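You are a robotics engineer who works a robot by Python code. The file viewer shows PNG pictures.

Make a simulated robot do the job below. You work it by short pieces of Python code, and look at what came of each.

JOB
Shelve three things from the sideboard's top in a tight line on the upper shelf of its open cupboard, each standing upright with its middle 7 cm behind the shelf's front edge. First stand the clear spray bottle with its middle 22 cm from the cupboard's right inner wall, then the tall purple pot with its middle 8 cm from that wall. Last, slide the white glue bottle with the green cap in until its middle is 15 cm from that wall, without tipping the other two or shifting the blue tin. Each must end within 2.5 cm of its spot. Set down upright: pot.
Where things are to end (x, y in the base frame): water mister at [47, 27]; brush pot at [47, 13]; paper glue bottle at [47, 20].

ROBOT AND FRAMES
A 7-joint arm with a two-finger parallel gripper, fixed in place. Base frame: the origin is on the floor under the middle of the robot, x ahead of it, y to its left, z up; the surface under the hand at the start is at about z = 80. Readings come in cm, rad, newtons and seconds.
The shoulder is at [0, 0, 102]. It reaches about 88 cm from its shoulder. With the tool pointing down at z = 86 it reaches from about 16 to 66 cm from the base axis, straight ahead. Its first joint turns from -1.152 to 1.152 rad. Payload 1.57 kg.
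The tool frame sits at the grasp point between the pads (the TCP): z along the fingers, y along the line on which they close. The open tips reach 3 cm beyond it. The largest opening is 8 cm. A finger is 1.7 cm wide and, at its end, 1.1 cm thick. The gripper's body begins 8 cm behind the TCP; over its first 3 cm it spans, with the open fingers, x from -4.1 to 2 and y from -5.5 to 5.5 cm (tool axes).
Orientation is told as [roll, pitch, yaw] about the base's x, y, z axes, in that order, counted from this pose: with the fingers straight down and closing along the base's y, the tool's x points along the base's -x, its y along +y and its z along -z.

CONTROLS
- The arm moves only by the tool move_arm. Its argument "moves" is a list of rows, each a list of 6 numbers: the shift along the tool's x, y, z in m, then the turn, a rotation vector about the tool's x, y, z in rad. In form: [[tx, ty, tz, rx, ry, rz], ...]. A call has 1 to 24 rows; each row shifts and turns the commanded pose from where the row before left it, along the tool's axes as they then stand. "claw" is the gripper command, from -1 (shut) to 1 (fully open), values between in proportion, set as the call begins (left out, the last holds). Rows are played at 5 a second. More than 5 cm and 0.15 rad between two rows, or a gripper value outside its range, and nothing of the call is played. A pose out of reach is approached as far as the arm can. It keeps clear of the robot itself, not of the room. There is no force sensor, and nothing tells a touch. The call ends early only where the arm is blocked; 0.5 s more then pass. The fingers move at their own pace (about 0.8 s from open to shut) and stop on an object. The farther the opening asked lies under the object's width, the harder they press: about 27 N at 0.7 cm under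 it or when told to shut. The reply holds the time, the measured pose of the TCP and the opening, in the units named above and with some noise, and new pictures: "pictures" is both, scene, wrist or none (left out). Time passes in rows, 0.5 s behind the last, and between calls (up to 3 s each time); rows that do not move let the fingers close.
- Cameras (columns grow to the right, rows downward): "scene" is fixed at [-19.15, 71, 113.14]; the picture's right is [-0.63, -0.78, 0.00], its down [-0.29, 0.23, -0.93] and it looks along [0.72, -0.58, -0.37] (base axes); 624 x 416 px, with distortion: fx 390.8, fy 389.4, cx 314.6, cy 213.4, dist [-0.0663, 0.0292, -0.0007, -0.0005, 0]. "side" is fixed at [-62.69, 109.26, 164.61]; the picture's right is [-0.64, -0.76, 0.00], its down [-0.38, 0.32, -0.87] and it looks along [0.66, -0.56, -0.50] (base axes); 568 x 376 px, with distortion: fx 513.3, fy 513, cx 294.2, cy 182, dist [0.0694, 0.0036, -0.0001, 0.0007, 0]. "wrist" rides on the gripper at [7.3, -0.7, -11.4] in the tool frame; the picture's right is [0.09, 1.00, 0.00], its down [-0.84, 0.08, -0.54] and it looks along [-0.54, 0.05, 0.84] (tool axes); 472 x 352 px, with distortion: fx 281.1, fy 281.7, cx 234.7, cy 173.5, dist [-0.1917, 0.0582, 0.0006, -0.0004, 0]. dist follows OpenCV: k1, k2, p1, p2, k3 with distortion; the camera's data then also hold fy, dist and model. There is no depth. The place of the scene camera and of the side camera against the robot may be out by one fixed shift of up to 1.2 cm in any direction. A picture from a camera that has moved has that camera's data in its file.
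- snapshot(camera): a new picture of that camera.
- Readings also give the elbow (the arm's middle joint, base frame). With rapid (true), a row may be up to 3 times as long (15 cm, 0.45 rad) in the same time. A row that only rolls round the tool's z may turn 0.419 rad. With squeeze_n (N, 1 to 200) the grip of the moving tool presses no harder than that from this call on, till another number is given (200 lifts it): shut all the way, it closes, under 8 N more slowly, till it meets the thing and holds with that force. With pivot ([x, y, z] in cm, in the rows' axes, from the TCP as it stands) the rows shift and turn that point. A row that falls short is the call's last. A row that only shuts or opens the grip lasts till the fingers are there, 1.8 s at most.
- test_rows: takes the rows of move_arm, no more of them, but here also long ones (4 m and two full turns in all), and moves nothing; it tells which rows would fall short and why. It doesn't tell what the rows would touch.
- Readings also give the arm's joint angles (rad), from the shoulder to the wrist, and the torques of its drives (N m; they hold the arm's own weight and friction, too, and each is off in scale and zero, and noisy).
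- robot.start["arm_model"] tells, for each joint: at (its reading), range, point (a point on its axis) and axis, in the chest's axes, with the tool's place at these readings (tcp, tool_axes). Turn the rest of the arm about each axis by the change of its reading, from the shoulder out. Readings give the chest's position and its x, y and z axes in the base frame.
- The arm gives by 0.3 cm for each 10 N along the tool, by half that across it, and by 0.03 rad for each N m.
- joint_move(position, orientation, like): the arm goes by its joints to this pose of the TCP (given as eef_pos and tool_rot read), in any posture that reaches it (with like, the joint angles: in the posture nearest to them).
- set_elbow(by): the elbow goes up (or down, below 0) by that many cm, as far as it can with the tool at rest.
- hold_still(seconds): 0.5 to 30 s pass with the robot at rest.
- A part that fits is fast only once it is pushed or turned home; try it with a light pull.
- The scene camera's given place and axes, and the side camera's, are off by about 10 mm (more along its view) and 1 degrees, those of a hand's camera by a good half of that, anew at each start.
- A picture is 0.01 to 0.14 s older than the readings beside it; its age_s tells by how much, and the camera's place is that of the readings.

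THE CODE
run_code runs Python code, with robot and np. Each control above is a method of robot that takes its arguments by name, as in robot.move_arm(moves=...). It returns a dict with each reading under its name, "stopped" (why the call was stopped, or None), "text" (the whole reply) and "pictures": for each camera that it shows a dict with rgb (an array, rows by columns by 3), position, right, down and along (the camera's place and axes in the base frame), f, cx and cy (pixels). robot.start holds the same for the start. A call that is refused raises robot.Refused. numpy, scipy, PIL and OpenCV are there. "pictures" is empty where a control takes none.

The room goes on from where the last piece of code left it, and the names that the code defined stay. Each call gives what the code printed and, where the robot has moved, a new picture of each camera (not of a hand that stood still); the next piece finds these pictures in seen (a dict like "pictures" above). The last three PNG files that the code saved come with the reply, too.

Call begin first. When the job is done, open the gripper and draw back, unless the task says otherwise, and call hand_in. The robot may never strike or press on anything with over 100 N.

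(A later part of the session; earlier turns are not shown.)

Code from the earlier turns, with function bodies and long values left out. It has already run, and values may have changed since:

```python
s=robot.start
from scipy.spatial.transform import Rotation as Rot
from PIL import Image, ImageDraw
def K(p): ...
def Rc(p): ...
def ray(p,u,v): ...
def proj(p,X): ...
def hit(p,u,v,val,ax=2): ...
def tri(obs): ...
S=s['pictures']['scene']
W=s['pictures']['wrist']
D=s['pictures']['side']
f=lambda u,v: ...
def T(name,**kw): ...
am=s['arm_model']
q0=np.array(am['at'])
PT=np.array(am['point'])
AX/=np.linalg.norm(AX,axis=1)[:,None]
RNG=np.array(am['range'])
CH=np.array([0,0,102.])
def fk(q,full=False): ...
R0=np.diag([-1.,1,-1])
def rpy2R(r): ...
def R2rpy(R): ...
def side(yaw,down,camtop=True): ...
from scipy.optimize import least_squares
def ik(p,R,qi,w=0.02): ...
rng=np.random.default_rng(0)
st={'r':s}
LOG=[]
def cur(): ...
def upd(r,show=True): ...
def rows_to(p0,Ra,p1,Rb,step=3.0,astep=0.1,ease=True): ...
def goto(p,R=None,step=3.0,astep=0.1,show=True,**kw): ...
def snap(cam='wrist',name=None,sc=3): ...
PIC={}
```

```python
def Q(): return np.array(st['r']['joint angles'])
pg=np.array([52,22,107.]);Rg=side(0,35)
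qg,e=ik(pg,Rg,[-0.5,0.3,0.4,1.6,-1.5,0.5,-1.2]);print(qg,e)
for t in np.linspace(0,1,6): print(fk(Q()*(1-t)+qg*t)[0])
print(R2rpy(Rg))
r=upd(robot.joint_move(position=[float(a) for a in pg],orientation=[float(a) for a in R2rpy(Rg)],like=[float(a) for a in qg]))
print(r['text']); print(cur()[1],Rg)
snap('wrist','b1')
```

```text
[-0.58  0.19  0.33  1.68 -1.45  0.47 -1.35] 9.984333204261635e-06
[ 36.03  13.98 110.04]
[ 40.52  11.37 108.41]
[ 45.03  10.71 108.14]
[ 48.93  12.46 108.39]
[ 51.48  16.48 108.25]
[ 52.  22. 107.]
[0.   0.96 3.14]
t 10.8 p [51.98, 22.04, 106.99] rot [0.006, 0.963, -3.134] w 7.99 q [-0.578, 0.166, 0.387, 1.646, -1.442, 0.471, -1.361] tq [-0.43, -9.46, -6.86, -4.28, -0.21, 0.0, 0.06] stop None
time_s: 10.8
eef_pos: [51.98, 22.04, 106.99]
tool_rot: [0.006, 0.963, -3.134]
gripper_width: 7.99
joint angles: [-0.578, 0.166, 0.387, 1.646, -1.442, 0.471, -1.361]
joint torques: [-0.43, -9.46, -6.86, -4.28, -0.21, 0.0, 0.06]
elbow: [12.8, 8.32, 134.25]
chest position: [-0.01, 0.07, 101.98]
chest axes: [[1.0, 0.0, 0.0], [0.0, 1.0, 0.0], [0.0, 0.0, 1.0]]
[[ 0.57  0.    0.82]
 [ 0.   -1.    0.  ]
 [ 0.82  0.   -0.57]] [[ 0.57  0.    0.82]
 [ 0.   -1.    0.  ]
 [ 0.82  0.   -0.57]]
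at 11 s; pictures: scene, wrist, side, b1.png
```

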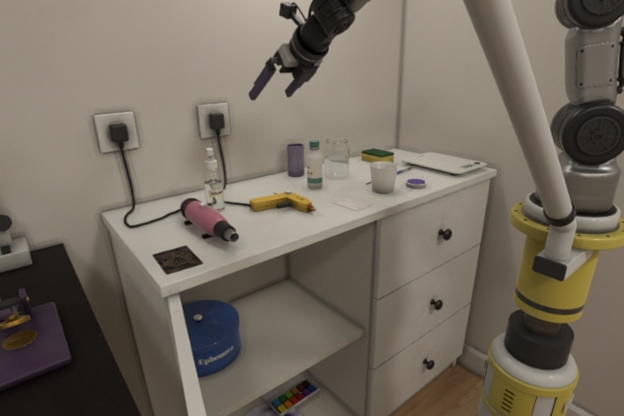

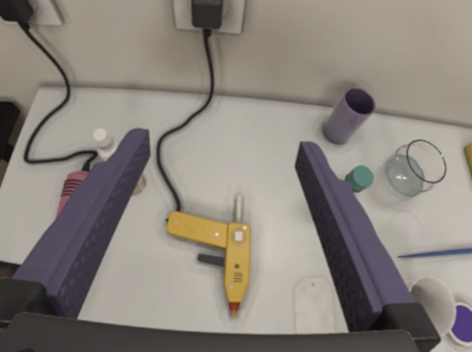

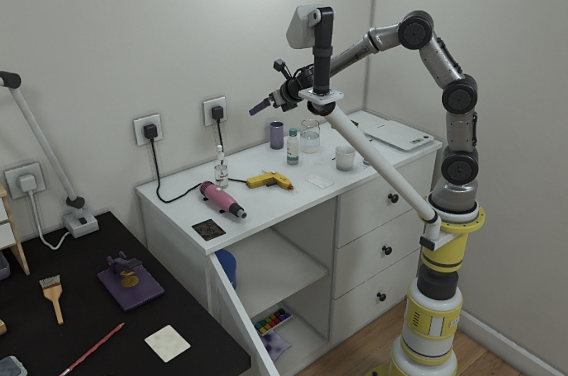

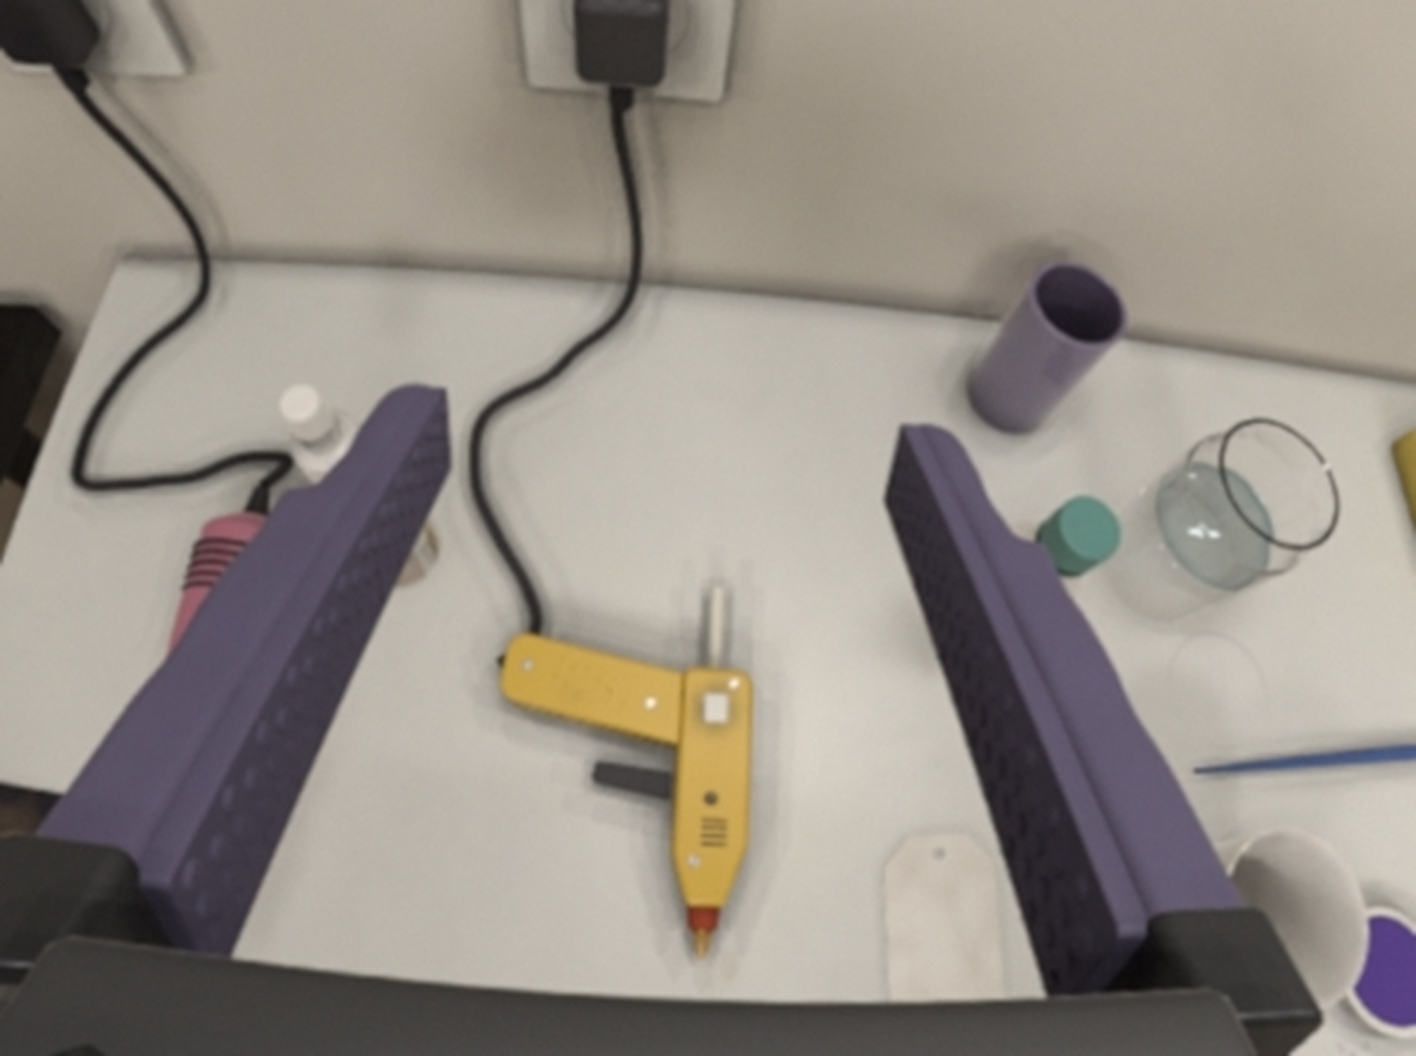

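```python
PIC['W']=dict(W)
OBS={
'W':dict(hole=(405,309),dot=(624,381),sw=(620,458),s1=(677,459),s2=(786,490),s0=(640,328),hsw=(1082,492),c1=(1178,369),c2=(1242,207),c3=(1341,233),c4=(1273,388),br=(158,370),mist=(953,757),FL=(1397,178)),
'a1':dict(hole=(821,143),dot=(1046,225),sw=(1031,305),s1=(1079,312),s2=(1168,350),s0=(1074,171),br=(515,201),glue=(769,483),pot=(661,668),mist=(1378,586)),
'a2':dict(hole=(289,40),dot=(514,98),sw=(511,188),s1=(577,192),s2=(699,231),s0=(530,35),hsw=(1032,216),c1=(1138,108),c4=(1247,138),br=(30,124),glue=(146,375)),
'a3':dict(hole=(557,396),dot=(760,464),sw=(752,531),s1=(801,531),s2=(893,558),s0=(777,421),hsw=(1154,561),c1=(1234,446),c2=(1298,311),c3=(1380,329),c4=(1312,462),br=(314,444),glue=(486,718),pot=(455,822)),
'b1':dict(hole=(939,853),dot=(711,798),sw=(716,708),s1=(650,703),s2=(527,665),s0=(693,861),br=(1195,770),glue=(1088,528),pot=(1079,304),mist=(300,404)),
}
def corr(p,c):
    p=dict(p);R=Rc(p).T; U,_,Vt=np.linalg.svd(R);R=U@Vt
    p['position']=np.array(p['position'])+R@c[:3]; R=R@Rot.from_rotvec(c[3:6]).as_matrix()
    p['right'],p['down'],p['along']=R.T; return p
def BA(OBS,verbose=True):
    names=sorted({n for o in OBS.values() for n in o if sum(n in oo for oo in OBS.values())>=2})
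    X0=[tri([(PIC[k],*f(*o[n])) for k,o in OBS.items() if n in o])[0] for n in names]
    ks=list(OBS)
    def res(v):
        c=v[:6];e=v[6:6+6*len(ks)].reshape(-1,6);X=v[6+6*len(ks):].reshape(-1,3);out=[c[:3]/0.5,c[3:]/0.012,e[:,:3].ravel()/0.05,e[:,3:].ravel()/0.002]
        for j,(k,o) in enumerate(OBS.items()):
            p=corr(corr(PIC[k],c),e[j]); ns=[n for n in o if n in names]
            out.append((proj(p,X[[names.index(n) for n in ns]])-np.array([f(*o[n]) for n in ns])).ravel()/0.5)
        return np.concatenate(out)
    o=least_squares(res,np.r_[np.zeros(6+6*len(ks)),np.ravel(X0)],loss='soft_l1',x_scale='jac')
    c=o.x[:6];X=dict(zip(names,o.x[6+6*len(ks):].reshape(-1,3)))
    sd=np.sqrt(np.diag(np.linalg.inv(o.jac.T@o.jac)))
    if verbose:
        print('c',c[:3],np.degrees(c[3:]),'sd',sd[:3],np.degrees(sd[3:6]),'rms',np.sqrt(np.mean(o.fun**2)))
        for n,sdd in zip(names,sd[6+6*len(ks):].reshape(-1,3)): print(n,X[n],sdd)
    return c,X
CW,XP=BA(OBS)
```

```text
c [ 0.61 -0.11  0.01] [0.14 0.41 0.2 ] sd [0.1  0.11 0.5 ] [0.15 0.15 0.25] rms 0.37886182857921363
br [51.4  -5.74 80.85] [0.26 0.16 0.51]
c1 [46.77 47.24 80.74] [0.28 0.25 0.59]
c2 [38.12 47.33 81.28] [0.3  0.62 0.95]
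c3 [38.56 54.08 80.29] [0.32 0.88 1.08]
c4 [47.11 53.3  80.77] [0.29 0.32 0.6 ]
dot [49.46 18.98 83.1 ] [0.24 0.08 0.49]
glue [58.7   6.37 93.21] [0.26 0.08 0.47]
hole [47.47  8.22 80.96] [0.25 0.1  0.5 ]
hsw [51.64 41.   86.17] [0.27 0.17 0.54]
mist [60.15 34.39 95.17] [0.29 0.13 0.5 ]
pot [71.86  2.88 89.77] [0.33 0.13 0.5 ]
s0 [46.84 19.6  83.17] [0.24 0.08 0.49]
s1 [53.32 21.78 83.17] [0.25 0.07 0.5 ]
s2 [54.61 27.27 83.17] [0.26 0.08 0.51]
sw [53.19 19.   83.74] [0.25 0.07 0.49]
at 11 s; pictures: none, as the robot has not moved
```

```python
b=PIC['b1']
tipT=np.array([[0.85,-4,3],[-0.85,-4,3],[0.85,4,3],[-0.85,4,3]])
tipO=np.array([(445,389),(451,466),(902,425),(885,497)])
for c in (np.zeros(6),CW):
    print((proj(corr(b,c),b['tcp']+tipT@b['Rt'].T)+.5)*3-.5)
print('cam in tool',b['Rt'].T@(b['position']-b['tcp']), b['Rt'].T@Rc(b).T)
im=Image.fromarray(b['rgb']).crop((110,110,170,180)).resize((720,840),Image.BICUBIC);im2=Image.fromarray(b['rgb']).crop((280,120,340,190)).resize((720,840),Image.BICUBIC)
o=Image.new('RGB',(1440,840));o.paste(im,(0,0));o.paste(im2,(720,0));o.save('tips.png')
```

```text
[[497.81 374.89]
 [500.55 454.51]
 [917.82 410.11]
 [899.59 486.14]]
[[459.31 383.72]
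 [463.93 462.9 ]
 [880.35 416.73]
 [863.8  492.82]]
cam in tool [  7.31  -0.71 -11.53] [[ 0.09 -0.84 -0.54]
 [ 1.    0.08  0.05]
 [-0.   -0.54  0.84]]
at 11 s; pictures: tips.png
```

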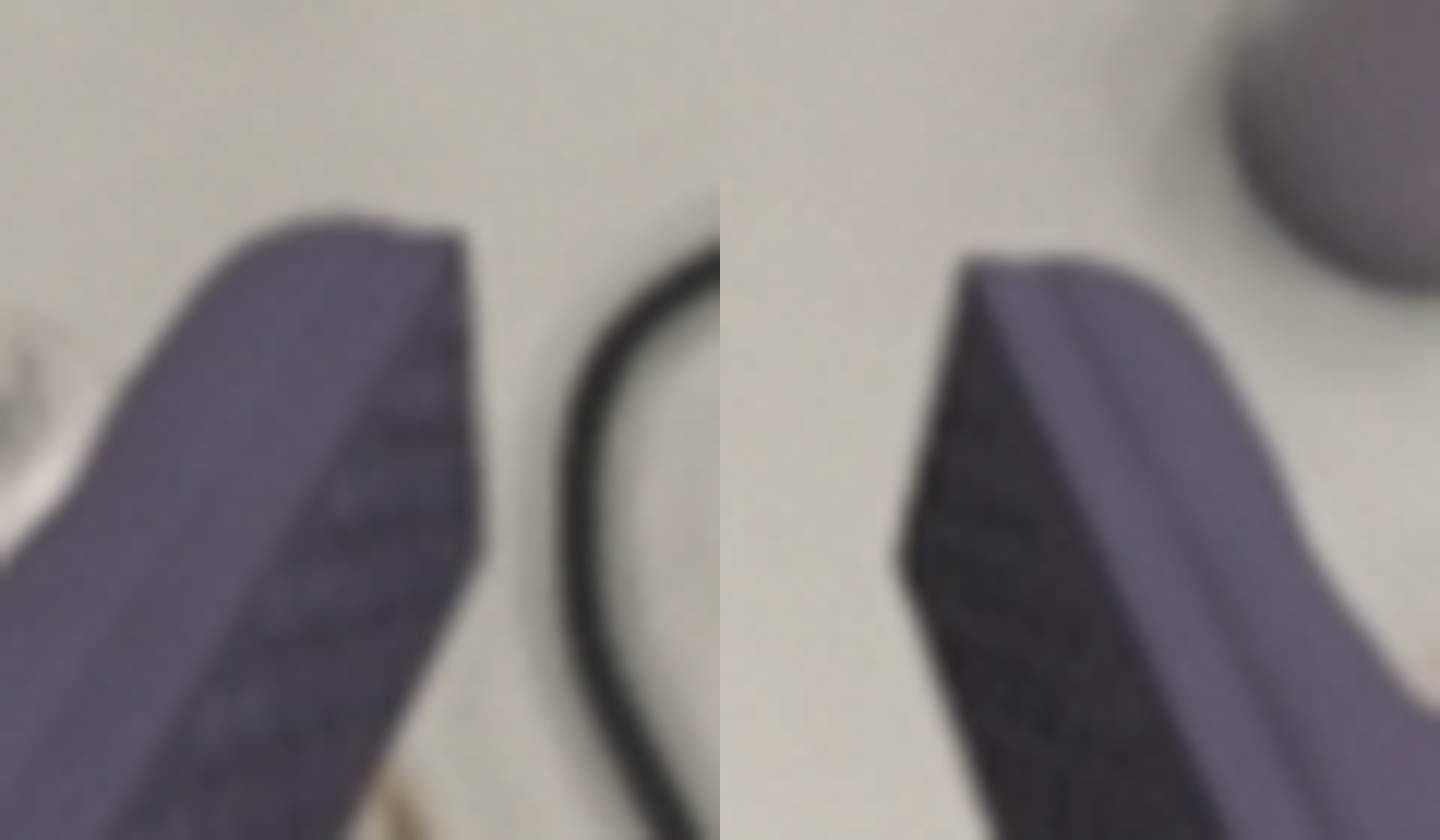

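```python
CAMT=dict(b); CAMT['position']=np.mean([p['Rt'].T@(p['position']-p['tcp']) for n,c,p in LOG if c=='wrist'],0)
Rm=np.mean([p['Rt'].T@Rc(p).T for n,c,p in LOG if c=='wrist'],0); CAMT['right'],CAMT['down'],CAMT['along']=Rm.T
print(CAMT['position'])
def BA(OBS,verbose=True,tips=True):
    names=sorted({n for o in OBS.values() for n in o if sum(n in oo for oo in OBS.values())>=2})
    X0=[tri([(PIC[k],*f(*o[n])) for k,o in OBS.items() if n in o])[0] for n in names]
    ks=list(OBS);n0=9+6*len(ks)
    def res(v):
        c=v[:6];g=v[6:9];e=v[9:n0].reshape(-1,6);X=v[n0:].reshape(-1,3);out=[c[:3]/np.array([.5,.5,.9]),c[3:]/0.012,g/np.array([.1,.03,.25]),e[:,:3].ravel()/0.05,e[:,3:].ravel()/0.002]
        if tips: out.append((proj(corr(CAMT,c),tipT+np.c_[g[0]*np.ones(4),g[1]*np.sign(tipT[:,1]),g[2]*np.ones(4)])-np.array([f(*t) for t in tipO])).ravel()/0.8)
        for j,(k,o) in enumerate(OBS.items()):
            p=corr(corr(PIC[k],c),e[j]); ns=[n for n in o if n in names]
            out.append((proj(p,X[[names.index(n) for n in ns]])-np.array([f(*o[n]) for n in ns])).ravel()/0.5)
        return np.concatenate(out)
    o=least_squares(res,np.r_[np.zeros(n0),np.ravel(X0)],loss='soft_l1',x_scale='jac')
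    c=o.x[:6];X=dict(zip(names,o.x[n0:].reshape(-1,3)))
    sd=np.sqrt(np.diag(np.linalg.inv(o.jac.T@o.jac)))
    if verbose:
        print('c',c[:3],np.degrees(c[3:]),'g',o.x[6:9],'sd',sd[:3],np.degrees(sd[3:6]),'rms',np.sqrt(np.mean(o.fun**2)))
        for n,sdd in zip(names,sd[n0:].reshape(-1,3)): print(n,X[n],sdd)
    return c,X
CW,XP=BA(OBS)
```

```text
[  7.24  -0.7  -11.44]
c [ 0.48 -0.22  0.99] [0.11 0.49 0.19] g [-0.02  0.02 -0.14] sd [0.05 0.1  0.26] [0.15 0.12 0.23] rms 0.4922537187002266
br [51.87 -5.76 79.95] [0.17 0.16 0.36]
c1 [47.2  47.22 79.9 ] [0.19 0.25 0.45]
c2 [38.55 47.3  80.43] [0.22 0.62 0.87]
c3 [38.98 54.06 79.45] [0.25 0.88 1.02]
c4 [47.54 53.29 79.94] [0.21 0.32 0.47]
dot [49.92 18.97 82.22] [0.14 0.07 0.33]
glue [59.18  6.34 92.3 ] [0.16 0.08 0.29]
hole [47.93  8.2  80.07] [0.15 0.1  0.34]
hsw [52.08 40.97 85.33] [0.19 0.17 0.39]
mist [60.58 34.37 94.33] [0.21 0.13 0.33]
pot [72.34  2.86 88.88] [0.26 0.13 0.34]
s0 [47.3  19.58 82.29] [0.14 0.08 0.33]
s1 [53.78 21.77 82.3 ] [0.16 0.07 0.34]
s2 [55.06 27.26 82.31] [0.17 0.08 0.35]
sw [53.65 18.98 82.86] [0.15 0.07 0.33]
at 11 s; pictures: none, as the robot has not moved
```

```python
def cw(p): return corr(p,CW)
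def circ(c,r,n=60):
    a=np.linspace(0,2*np.pi,n); return np.c_[c[0]+r*np.cos(a),c[1]+r*np.sin(a),c[2]+0*a]
def overlay(p,curves,name,sc=3,crop=None):
    im=Image.fromarray(p['rgb']); im=im.resize((im.width*sc,im.height*sc),Image.BICUBIC); d=ImageDraw.Draw(im)
    for cv in curves:
        cv=np.atleast_2d(cv)
        if ((cv-p['position'])@p['along']).min()<1: continue
        uv=(proj(p,cv)+.5)*sc-.5
        if len(uv)==1: d.ellipse([uv[0,0]-3,uv[0,1]-3,uv[0,0]+3,uv[0,1]+3],outline=(255,0,0))
        else: d.line([tuple(a) for a in uv],fill=(255,0,0),width=1)
    if crop: im=im.crop([int(a*sc) for a in crop])
    im.save(name+'.png')
_goto=goto
def goto(p,R=None,**kw):
    r=_goto(p,R,**kw); pp,RR=cur(); e=np.linalg.norm(pp-np.array(p))
    if e>0.4: print('!! off by',pp-np.array(p), r['text'][-300:])
    return r
goto([52,32.8,98],side(10,35)); p=snap('wrist','b2')
M=np.array([60.6,34.4,80]);G=np.array([59.2,6.35,80]);P=np.array([72.3,2.9,80])
Z=np.array([0,0,1.])
overlay(cw(p),[circ(M,2),circ(M+8*Z,2),circ(M+14.3*Z,0.7)],'b2o')
overlay(cw(PIC['a1']),[circ(G,2.1),circ(G+8*Z,2.1),circ(G+12.3*Z,1.25),circ(P,2.4),circ(P+8.9*Z,2.4)],'a1o',6,(130,90,300,250))
```

```text
t 12.9 p [52.11, 32.67, 97.96] rot [-0.001, 0.957, -2.97] w 7.99 q [-0.712, 0.328, 0.576, 1.426, -1.73, 0.438, -1.065] tq [-0.89, -11.64, -7.49, -4.23, -0.29, 0.56, 0.05] stop None
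at 13 s; pictures: scene, wrist, side, b2.png, b2o.png, a1o.png
```

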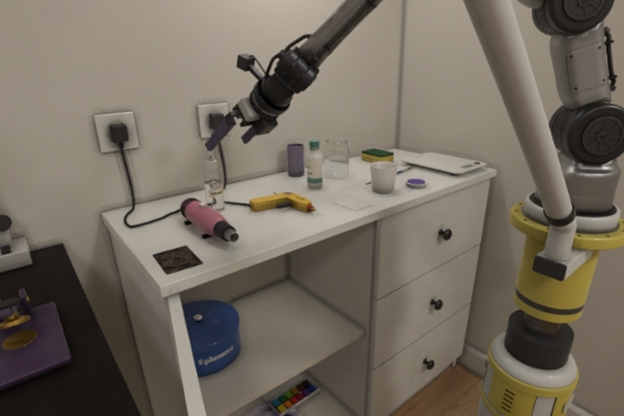

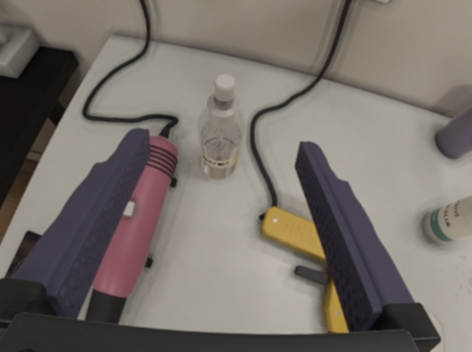

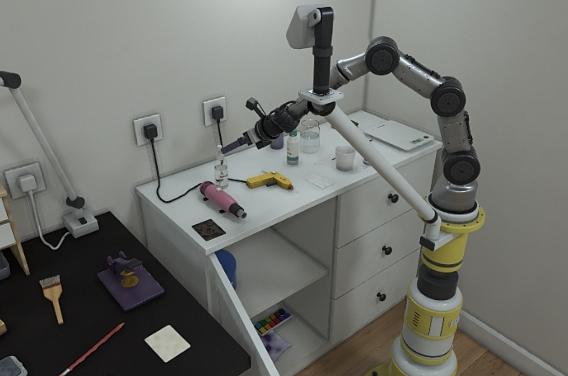

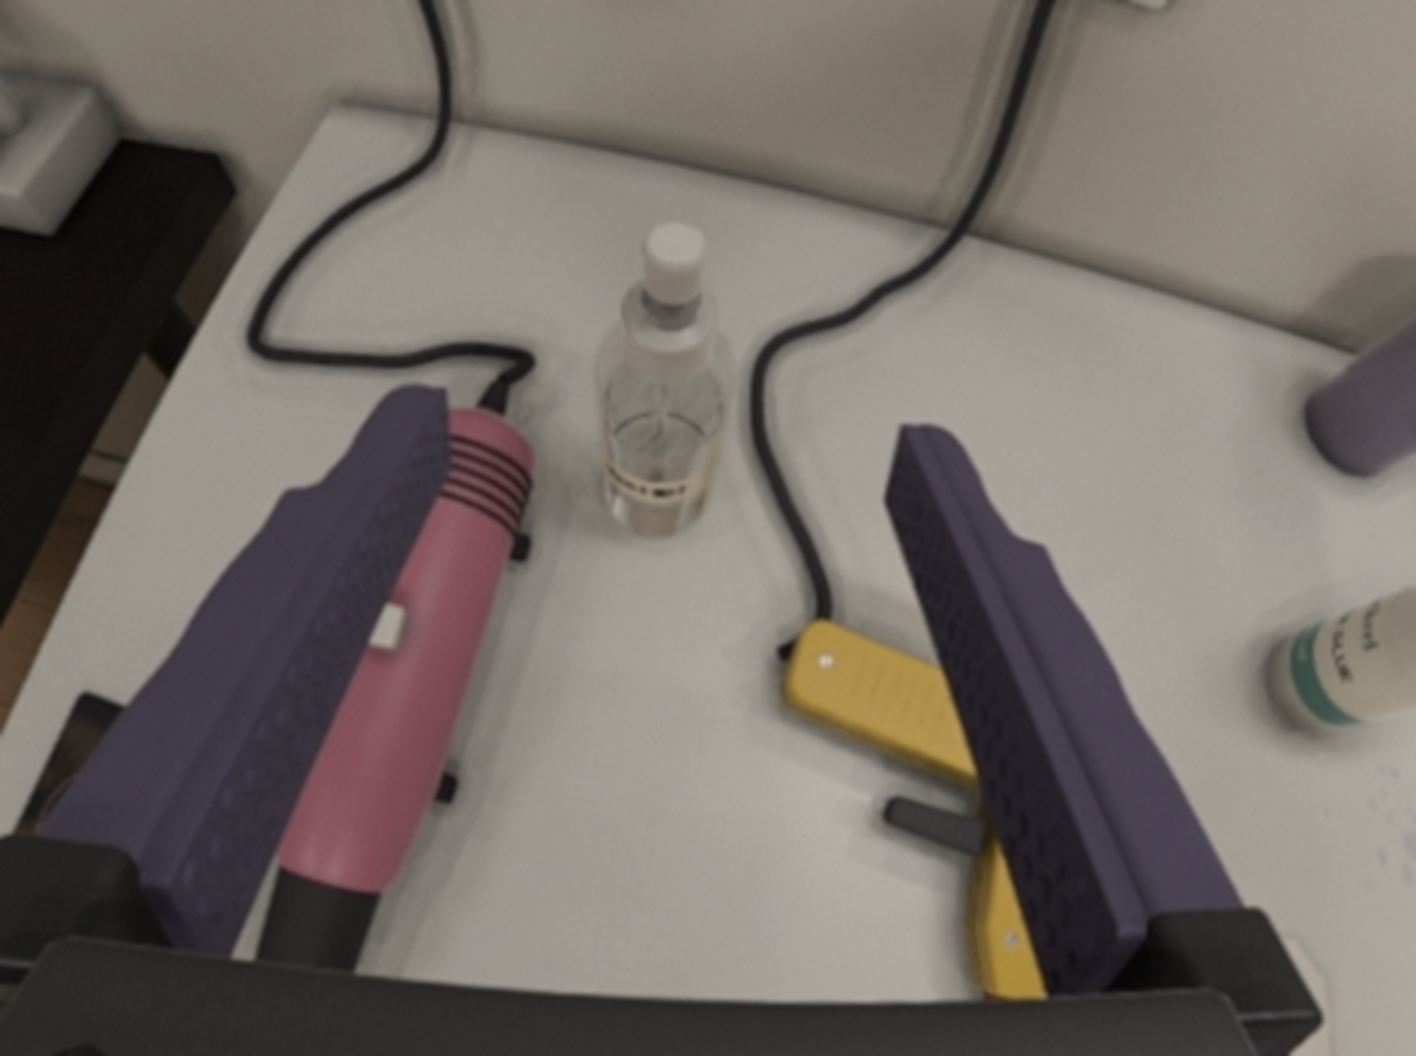

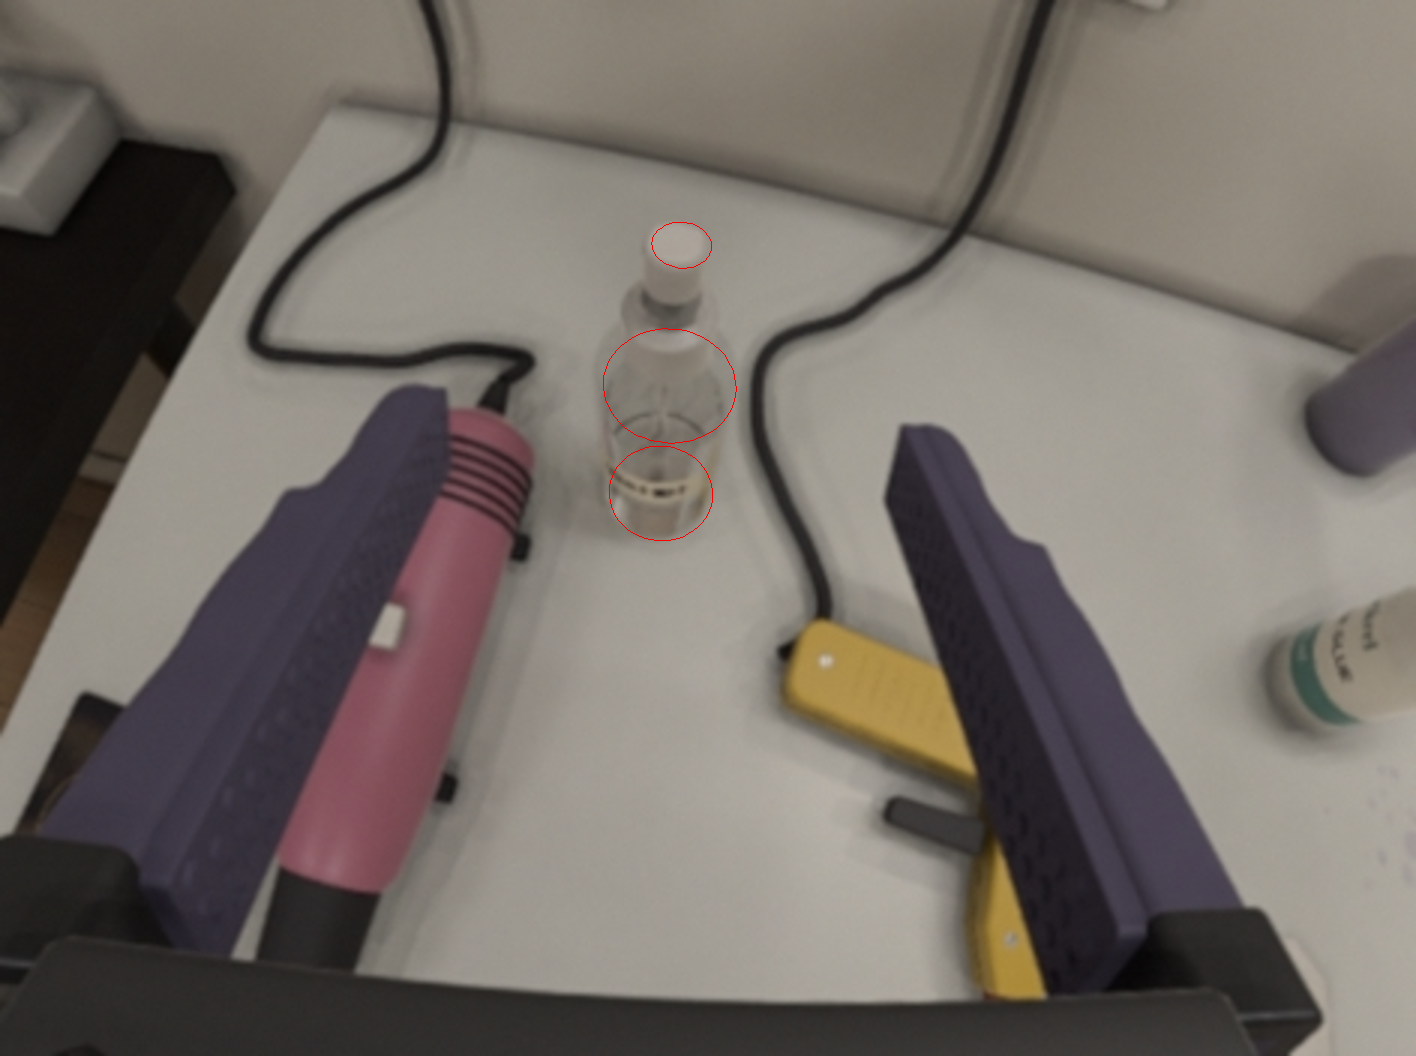

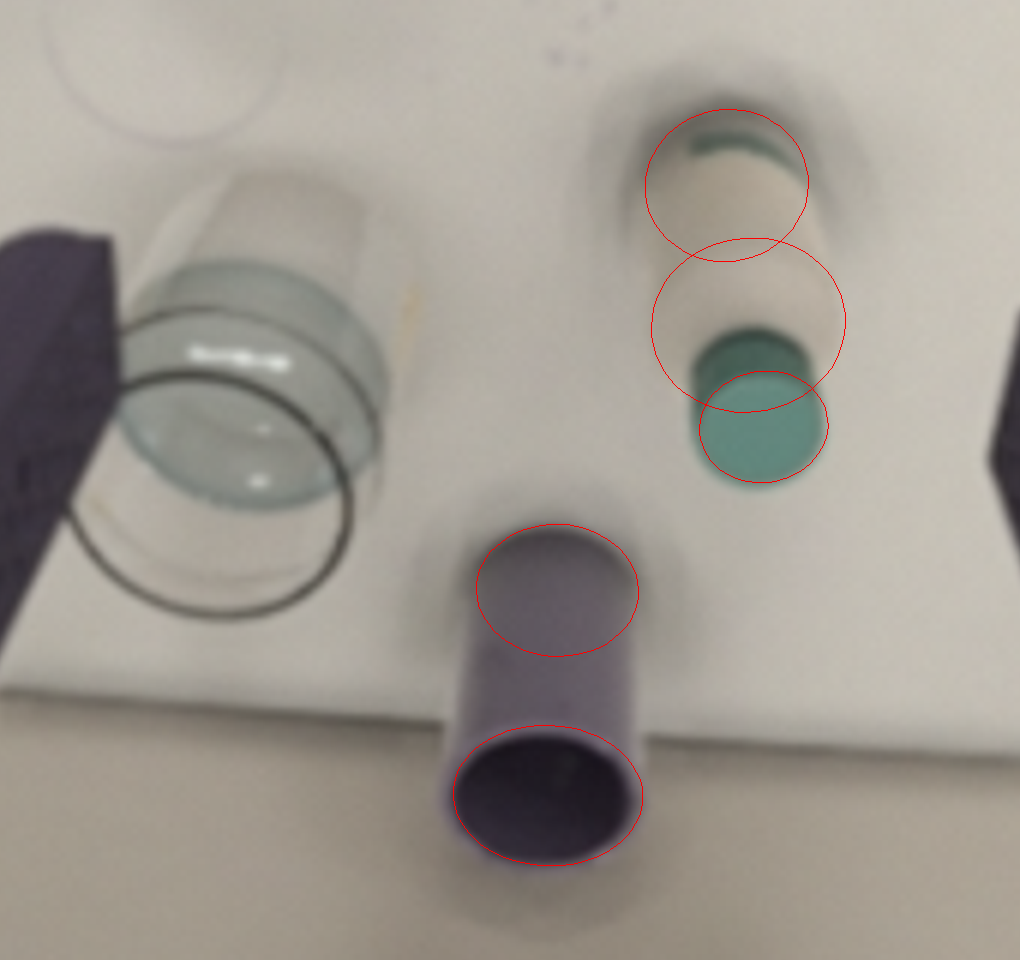

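```python
def test(wps):
    p0,Ra=cur(); rows=[]
    for p,R in wps:
        p=np.array(p,float)
        rows.append([float(a) for a in list(Ra.T@(p-p0)/100)+list(Rot.from_matrix(Ra.T@R).as_rotvec())]); p0,Ra=p,R
    r=robot.test_rows(moves=rows); print(r['text'] if isinstance(r,dict) and 'text' in r else r)
def simpath(wps,n=4):
    p0,Ra=cur(); q=Q()
    for p,R in wps:
        p=np.array(p,float); rv=Rot.from_matrix(Ra.T@R).as_rotvec()
        for t in np.linspace(0,1,n+1)[1:]:
            q,e=ik(p0+(p-p0)*t,Ra@Rot.from_rotvec(rv*t).as_matrix(),q)
            pts=fk(q,True)[2]
            if t==1 or e>0.05: print(p0+(p-p0)*t,'q',q,'e',round(e,2),'elb',pts[3],'wr',pts[5])
        p0,Ra=p,R
wps=[([28,33,98],side(32,35)),([28,33,78],side(32,35)),([28,33,60],side(32,35)),([36,29,57],side(10,35)),([47,27,52],side(0,35))]
simpath(wps);test(wps)
```

```text
[28. 33. 98.] q [-1.08 -0.34  0.99  1.87 -2.1   0.49 -0.67] e 0.0 elb [  3.41   6.32 132.45] wr [ 12.65  23.41 110.67]
[28. 33. 78.] q [-1.08 -0.03  1.55  1.42 -2.53  0.79 -0.14] e 0.0 elb [  8.55  15.83 118.56] wr [12.65 23.41 90.67]
[28. 33. 60.] q [-1.08  0.7   1.59  0.85 -2.63  0.96  0.  ] e 0.0 elb [ 11.35  21.   101.73] wr [12.65 23.41 72.67]
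[36. 29. 57.] q [-0.96  0.92  1.4   0.72 -2.31  0.9  -0.08] e 0.0 elb [15.06 21.43 98.35] wr [18.17 25.86 69.67]
[47. 27. 52.] q [-0.75  1.3   1.06  0.5  -2.21  0.77 -0.27] e 0.0 elb [21.05 19.67 91.81] wr [28.9  27.   64.67]
every row is in reach
at 13 s; pictures: scene, wrist, side
```

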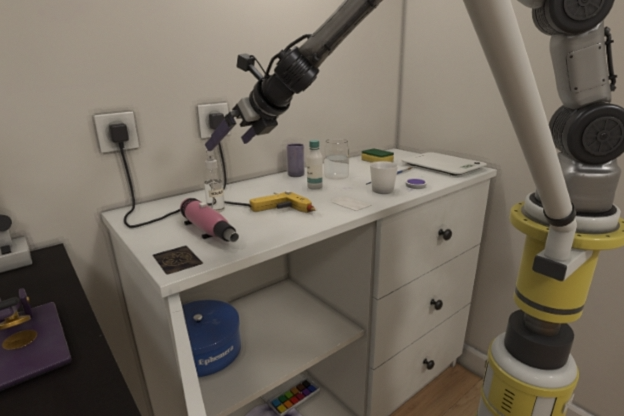

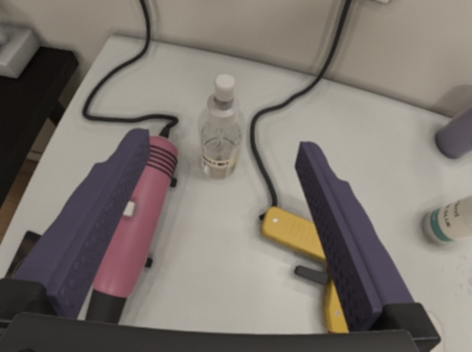

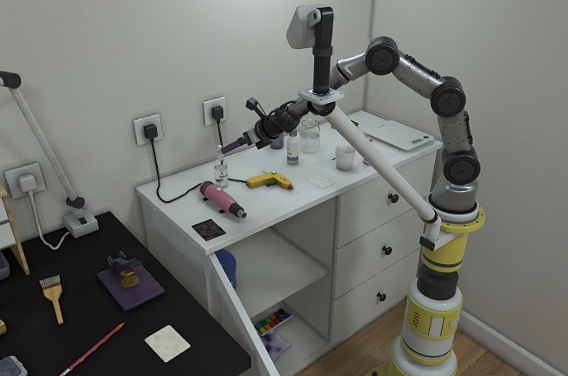

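```python
goto([28,33,98],side(32,35)); p=snap('wrist','b3')
edge=np.array([[36.1,y,80] for y in np.linspace(-20,55,30)])
overlay(cw(p),[edge],'b3o')
```

```text
t 15.6 p [27.95, 33.21, 98.26] rot [-0.012, 0.964, -2.596] w 7.99 q [-1.082, -0.305, 0.929, 1.908, -2.131, 0.504, -0.625] tq [-0.07, -5.02, -6.6, -3.8, -0.08, 0.68, -0.1] stop None
at 16 s; pictures: scene, wrist, side, b3.png, b3o.png
```

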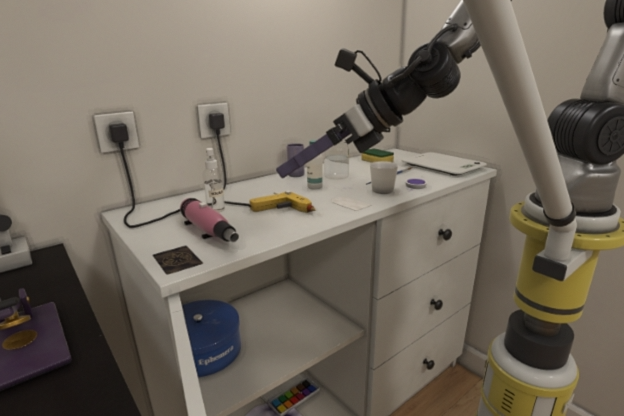

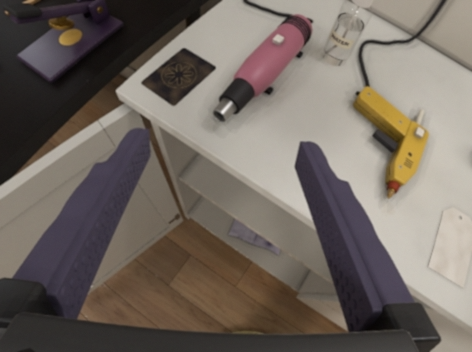

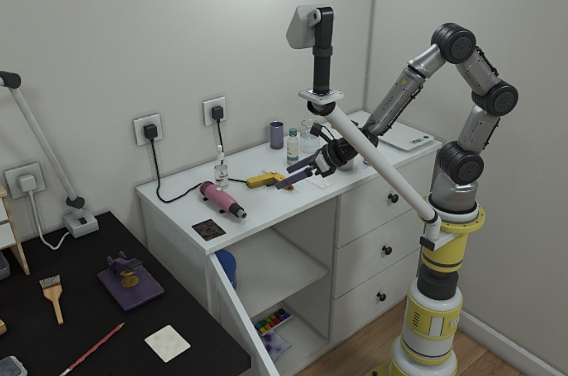

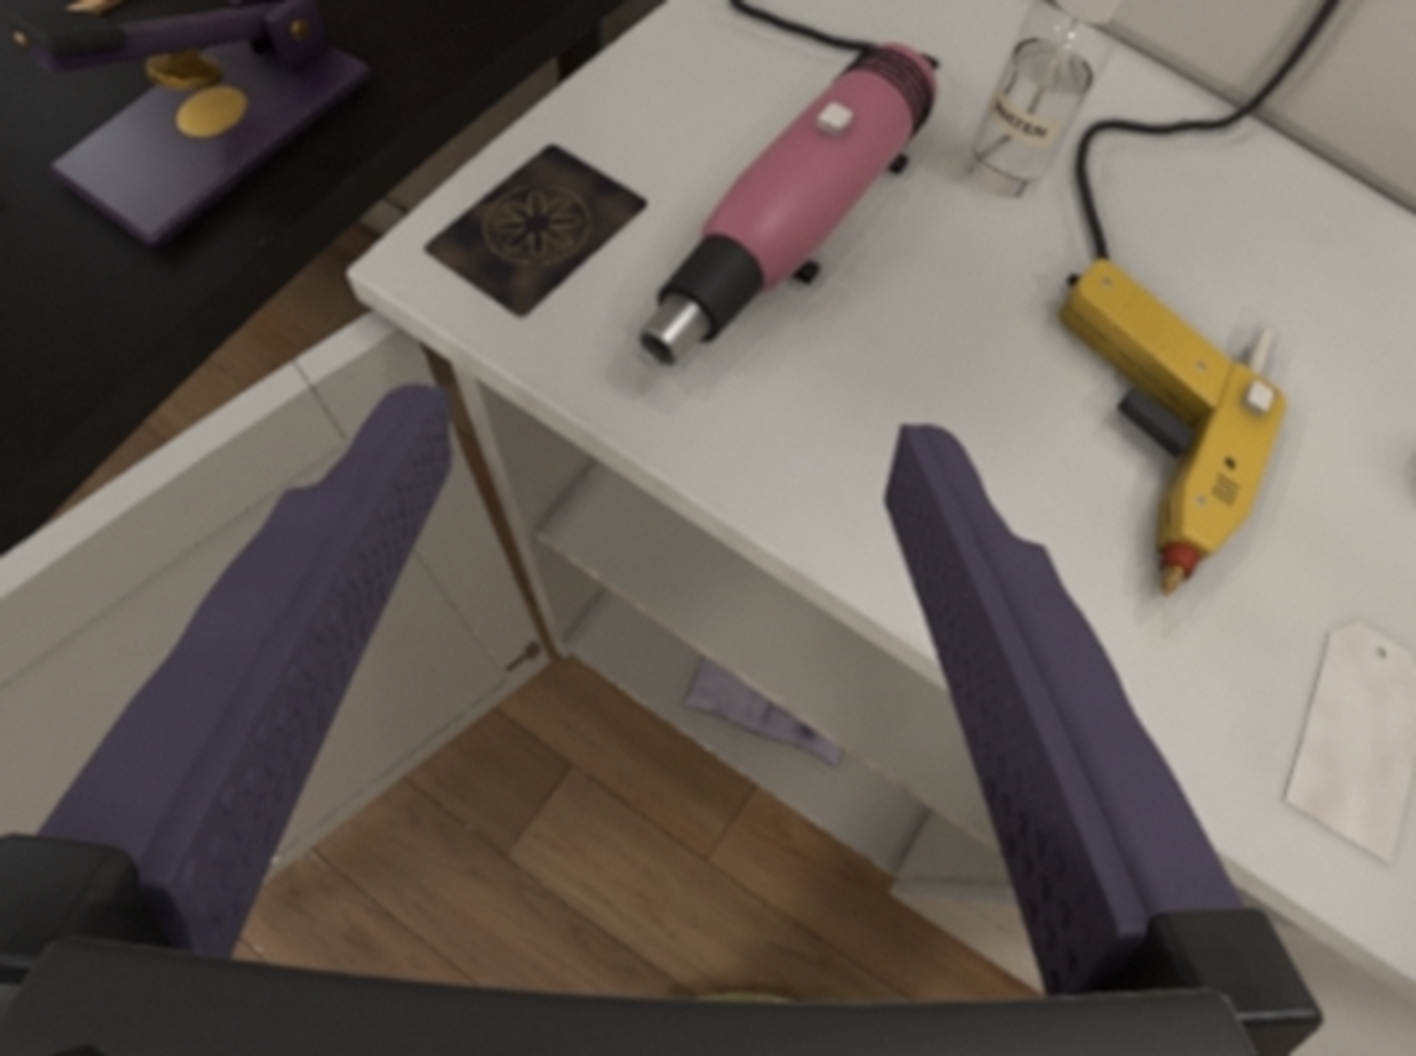

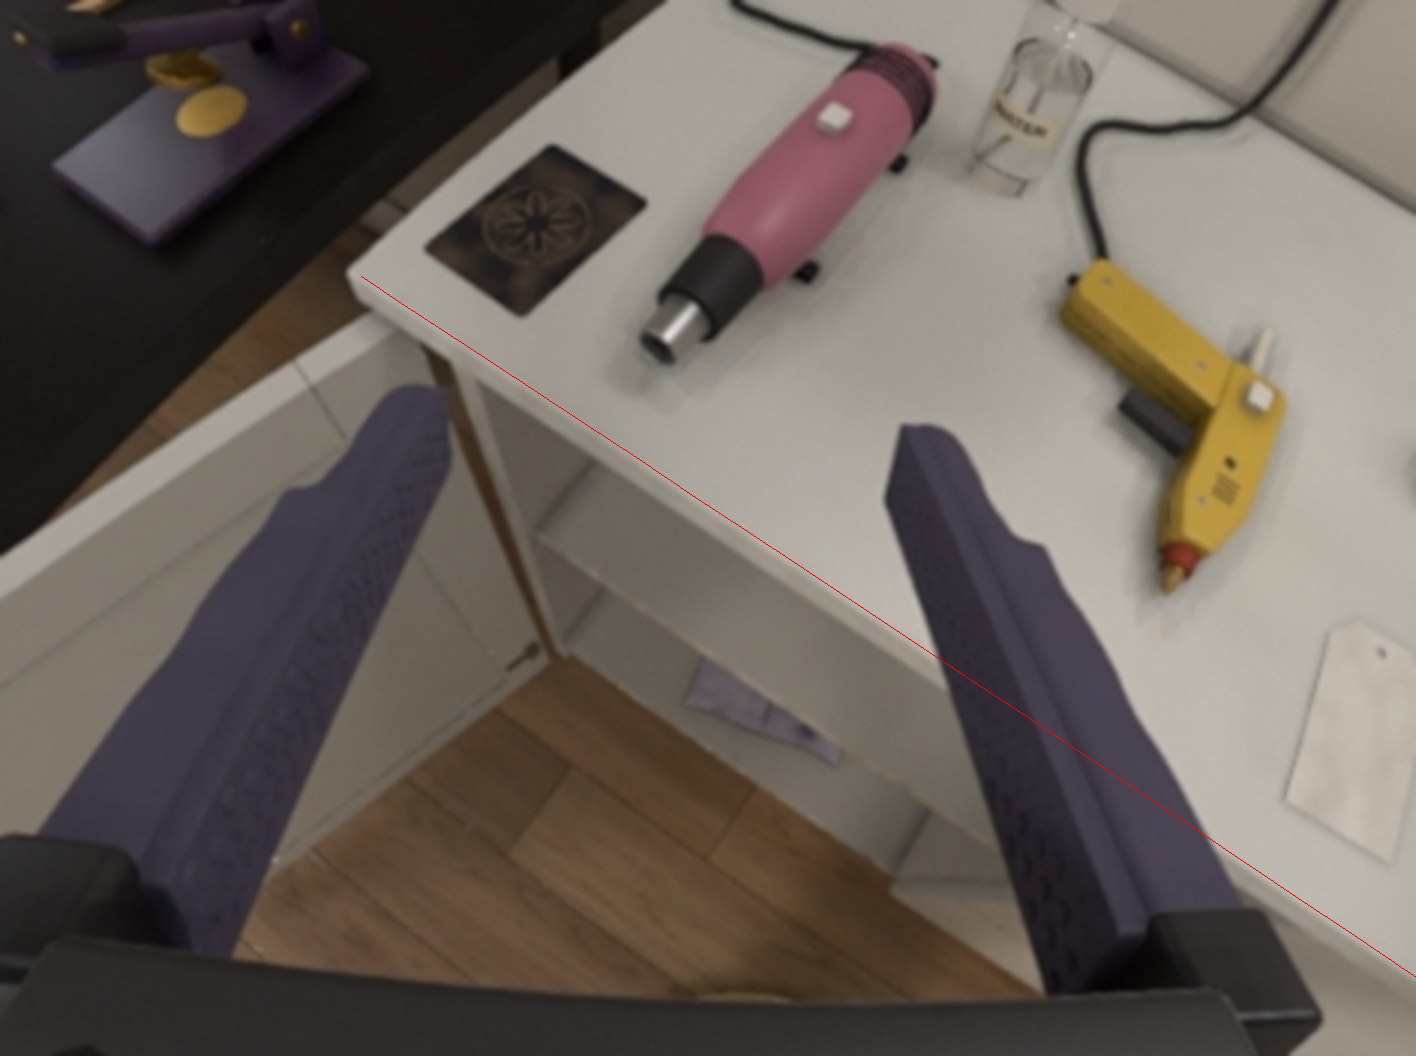

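```python
goto([28,33,72],side(32,35)); p=snap('wrist','c1')
goto([28,33,60],side(32,35)); p=snap('wrist','c2')
```

```text
t 18.4 p [27.84, 32.72, 71.99] rot [0.003, 0.96, -2.579] w 7.99 q [-1.075, 0.246, 1.517, 1.337, -2.609, 0.925, -0.028] tq [-0.58, -8.69, -5.66, -1.12, -0.07, 0.95, -0.02] stop None
t 20.3 p [28.03, 33.02, 60.0] rot [0.003, 0.96, -2.579] w 7.99 q [-1.073, 0.782, 1.431, 1.007, -2.649, 1.031, 0.044] tq [-0.81, -9.63, -3.83, -0.95, 0.05, 0.87, -0.04] stop None
at 20 s; pictures: scene, wrist, side, c1.png, c2.png
```

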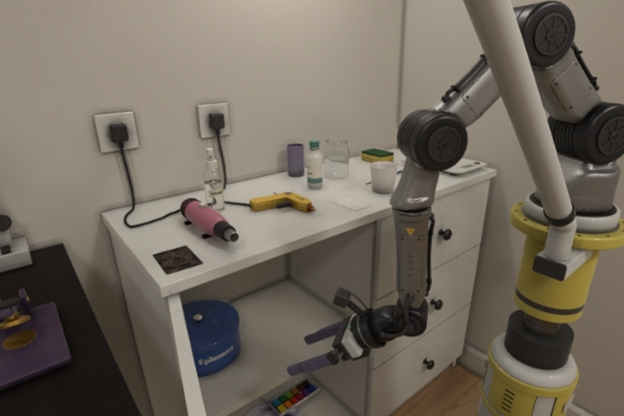

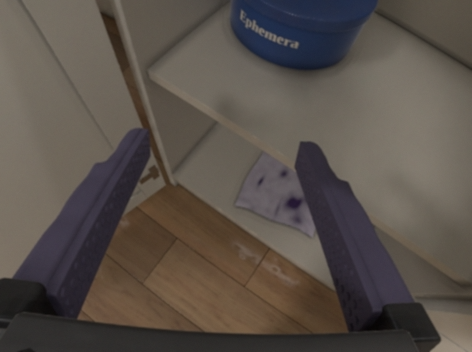

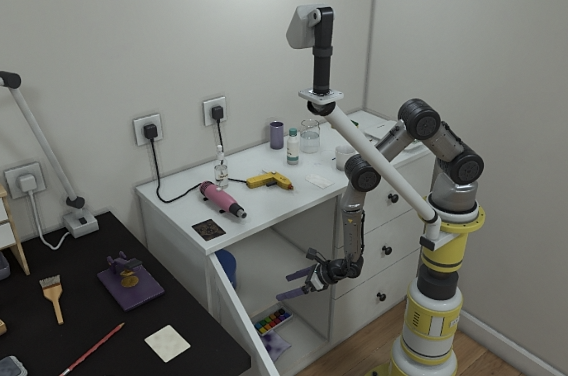

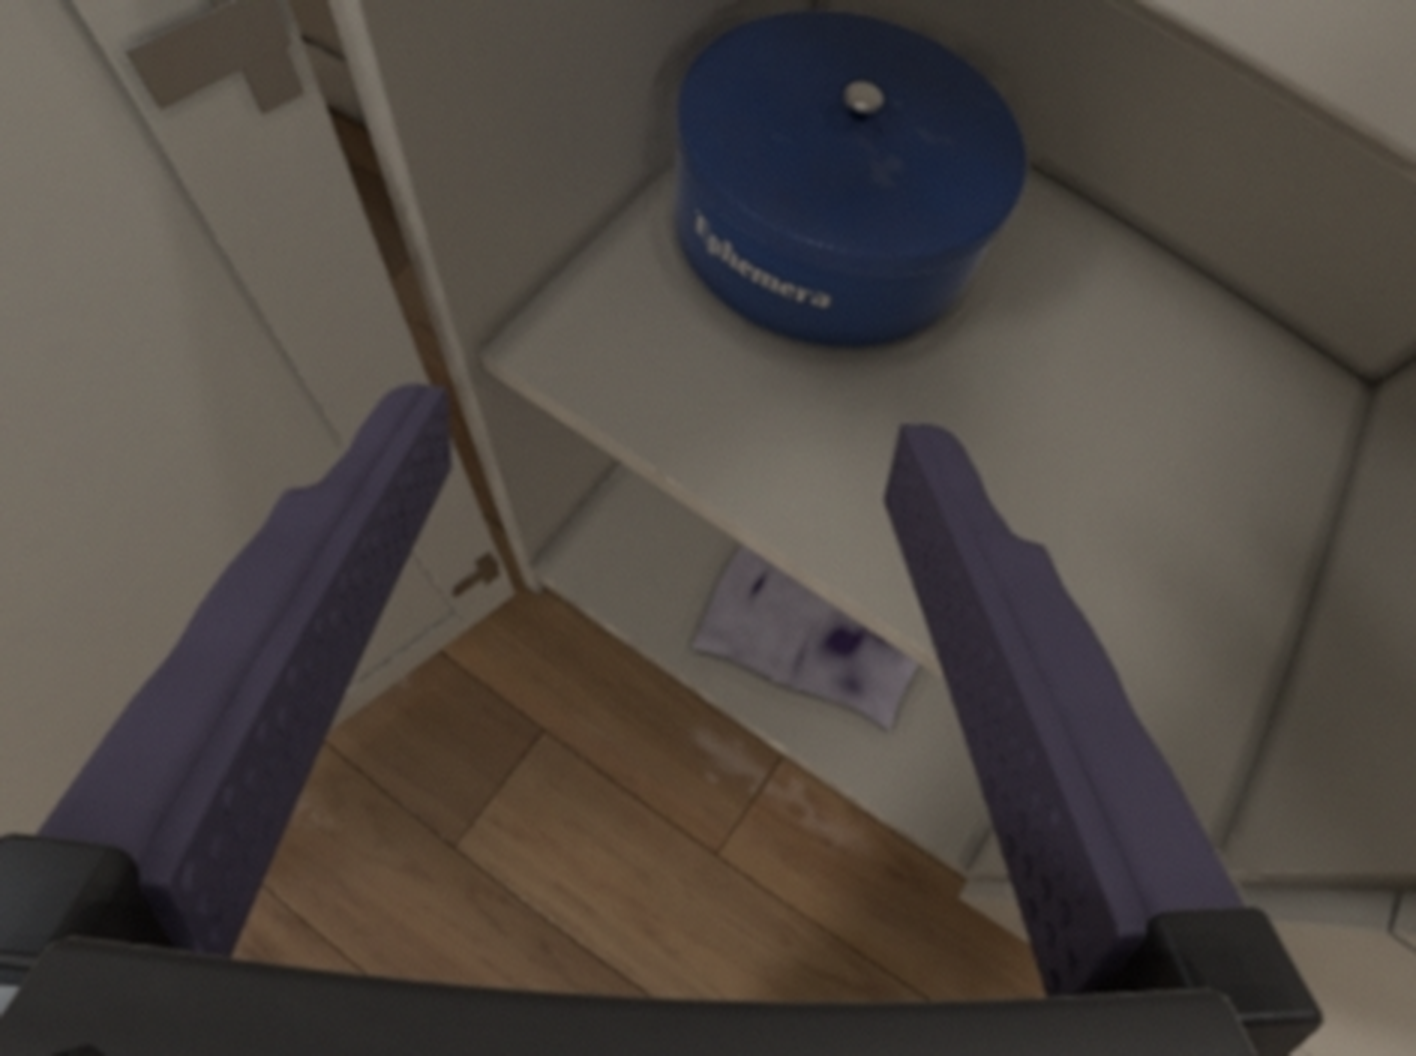

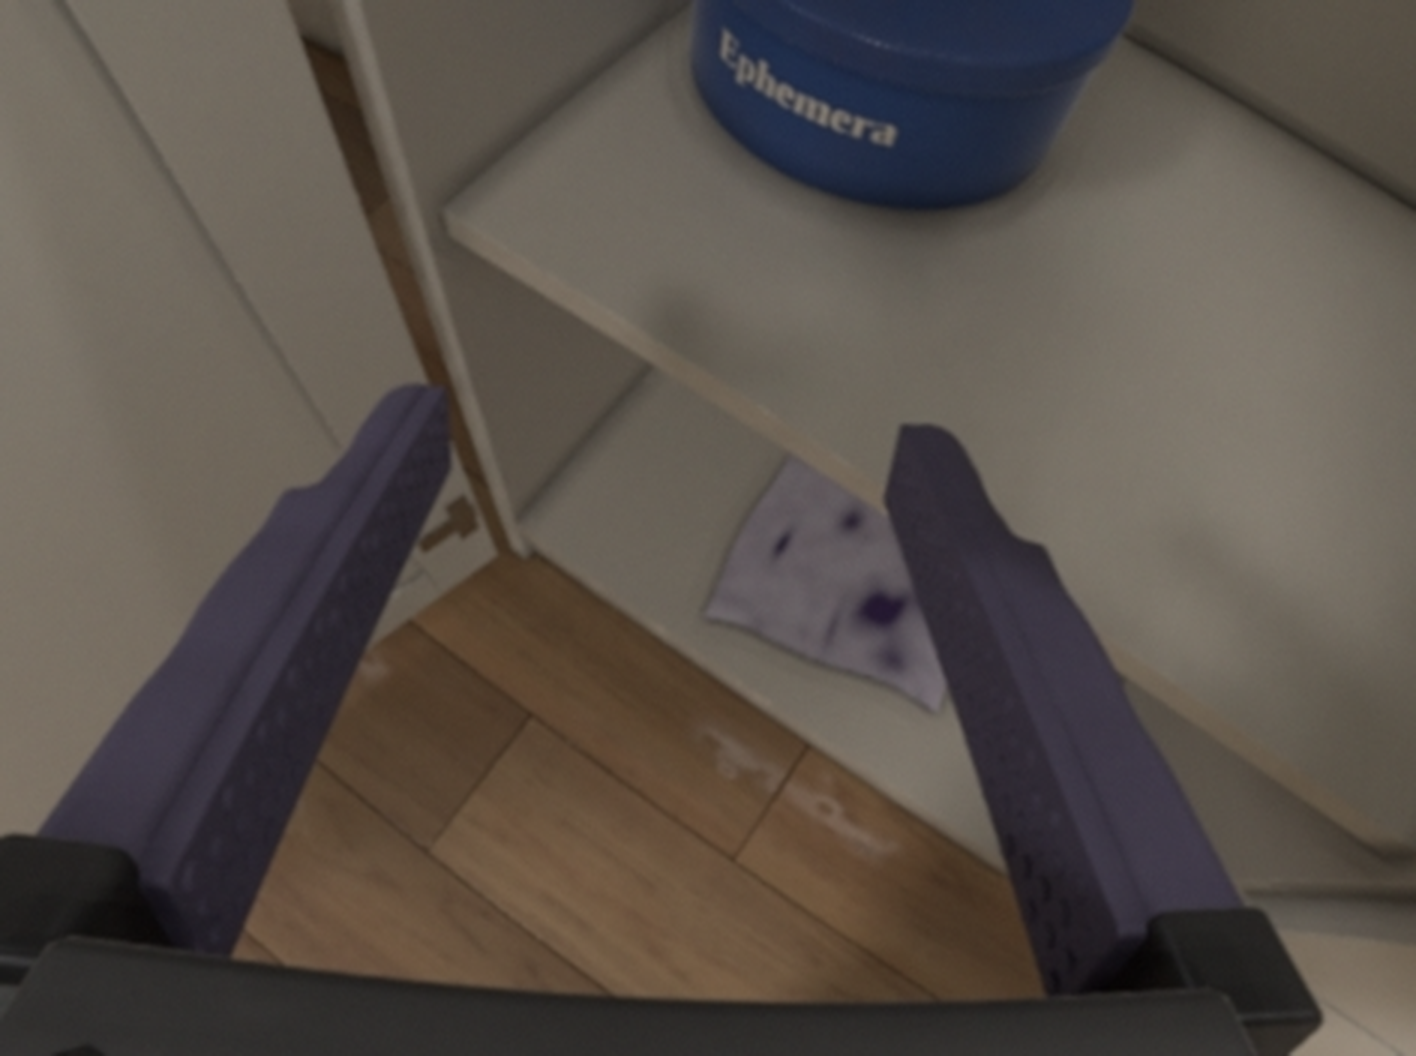

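```python
goto([36,28,58],side(5,35)); p=snap('wrist','c3')
goto([45,20,56],side(0,35)); p=snap('wrist','c4')
```

```text
t 22.3 p [36.12, 27.87, 57.81] rot [-0.004, 0.957, -3.057] w 7.99 q [-0.969, 0.948, 1.26, 0.901, -2.244, 0.937, -0.026] tq [-0.97, -10.1, -4.48, -1.53, -0.03, 1.19, -0.01] stop None
t 24.2 p [44.86, 20.16, 56.11] rot [0.004, 0.961, -3.133] w 7.99 q [-0.644, 1.037, 1.216, 0.81, -2.466, 0.901, -0.061] tq [-0.28, -10.54, -4.06, -1.94, -0.1, 1.11, 0.04] stop None
at 24 s; pictures: scene, wrist, side, c3.png, c4.png
```

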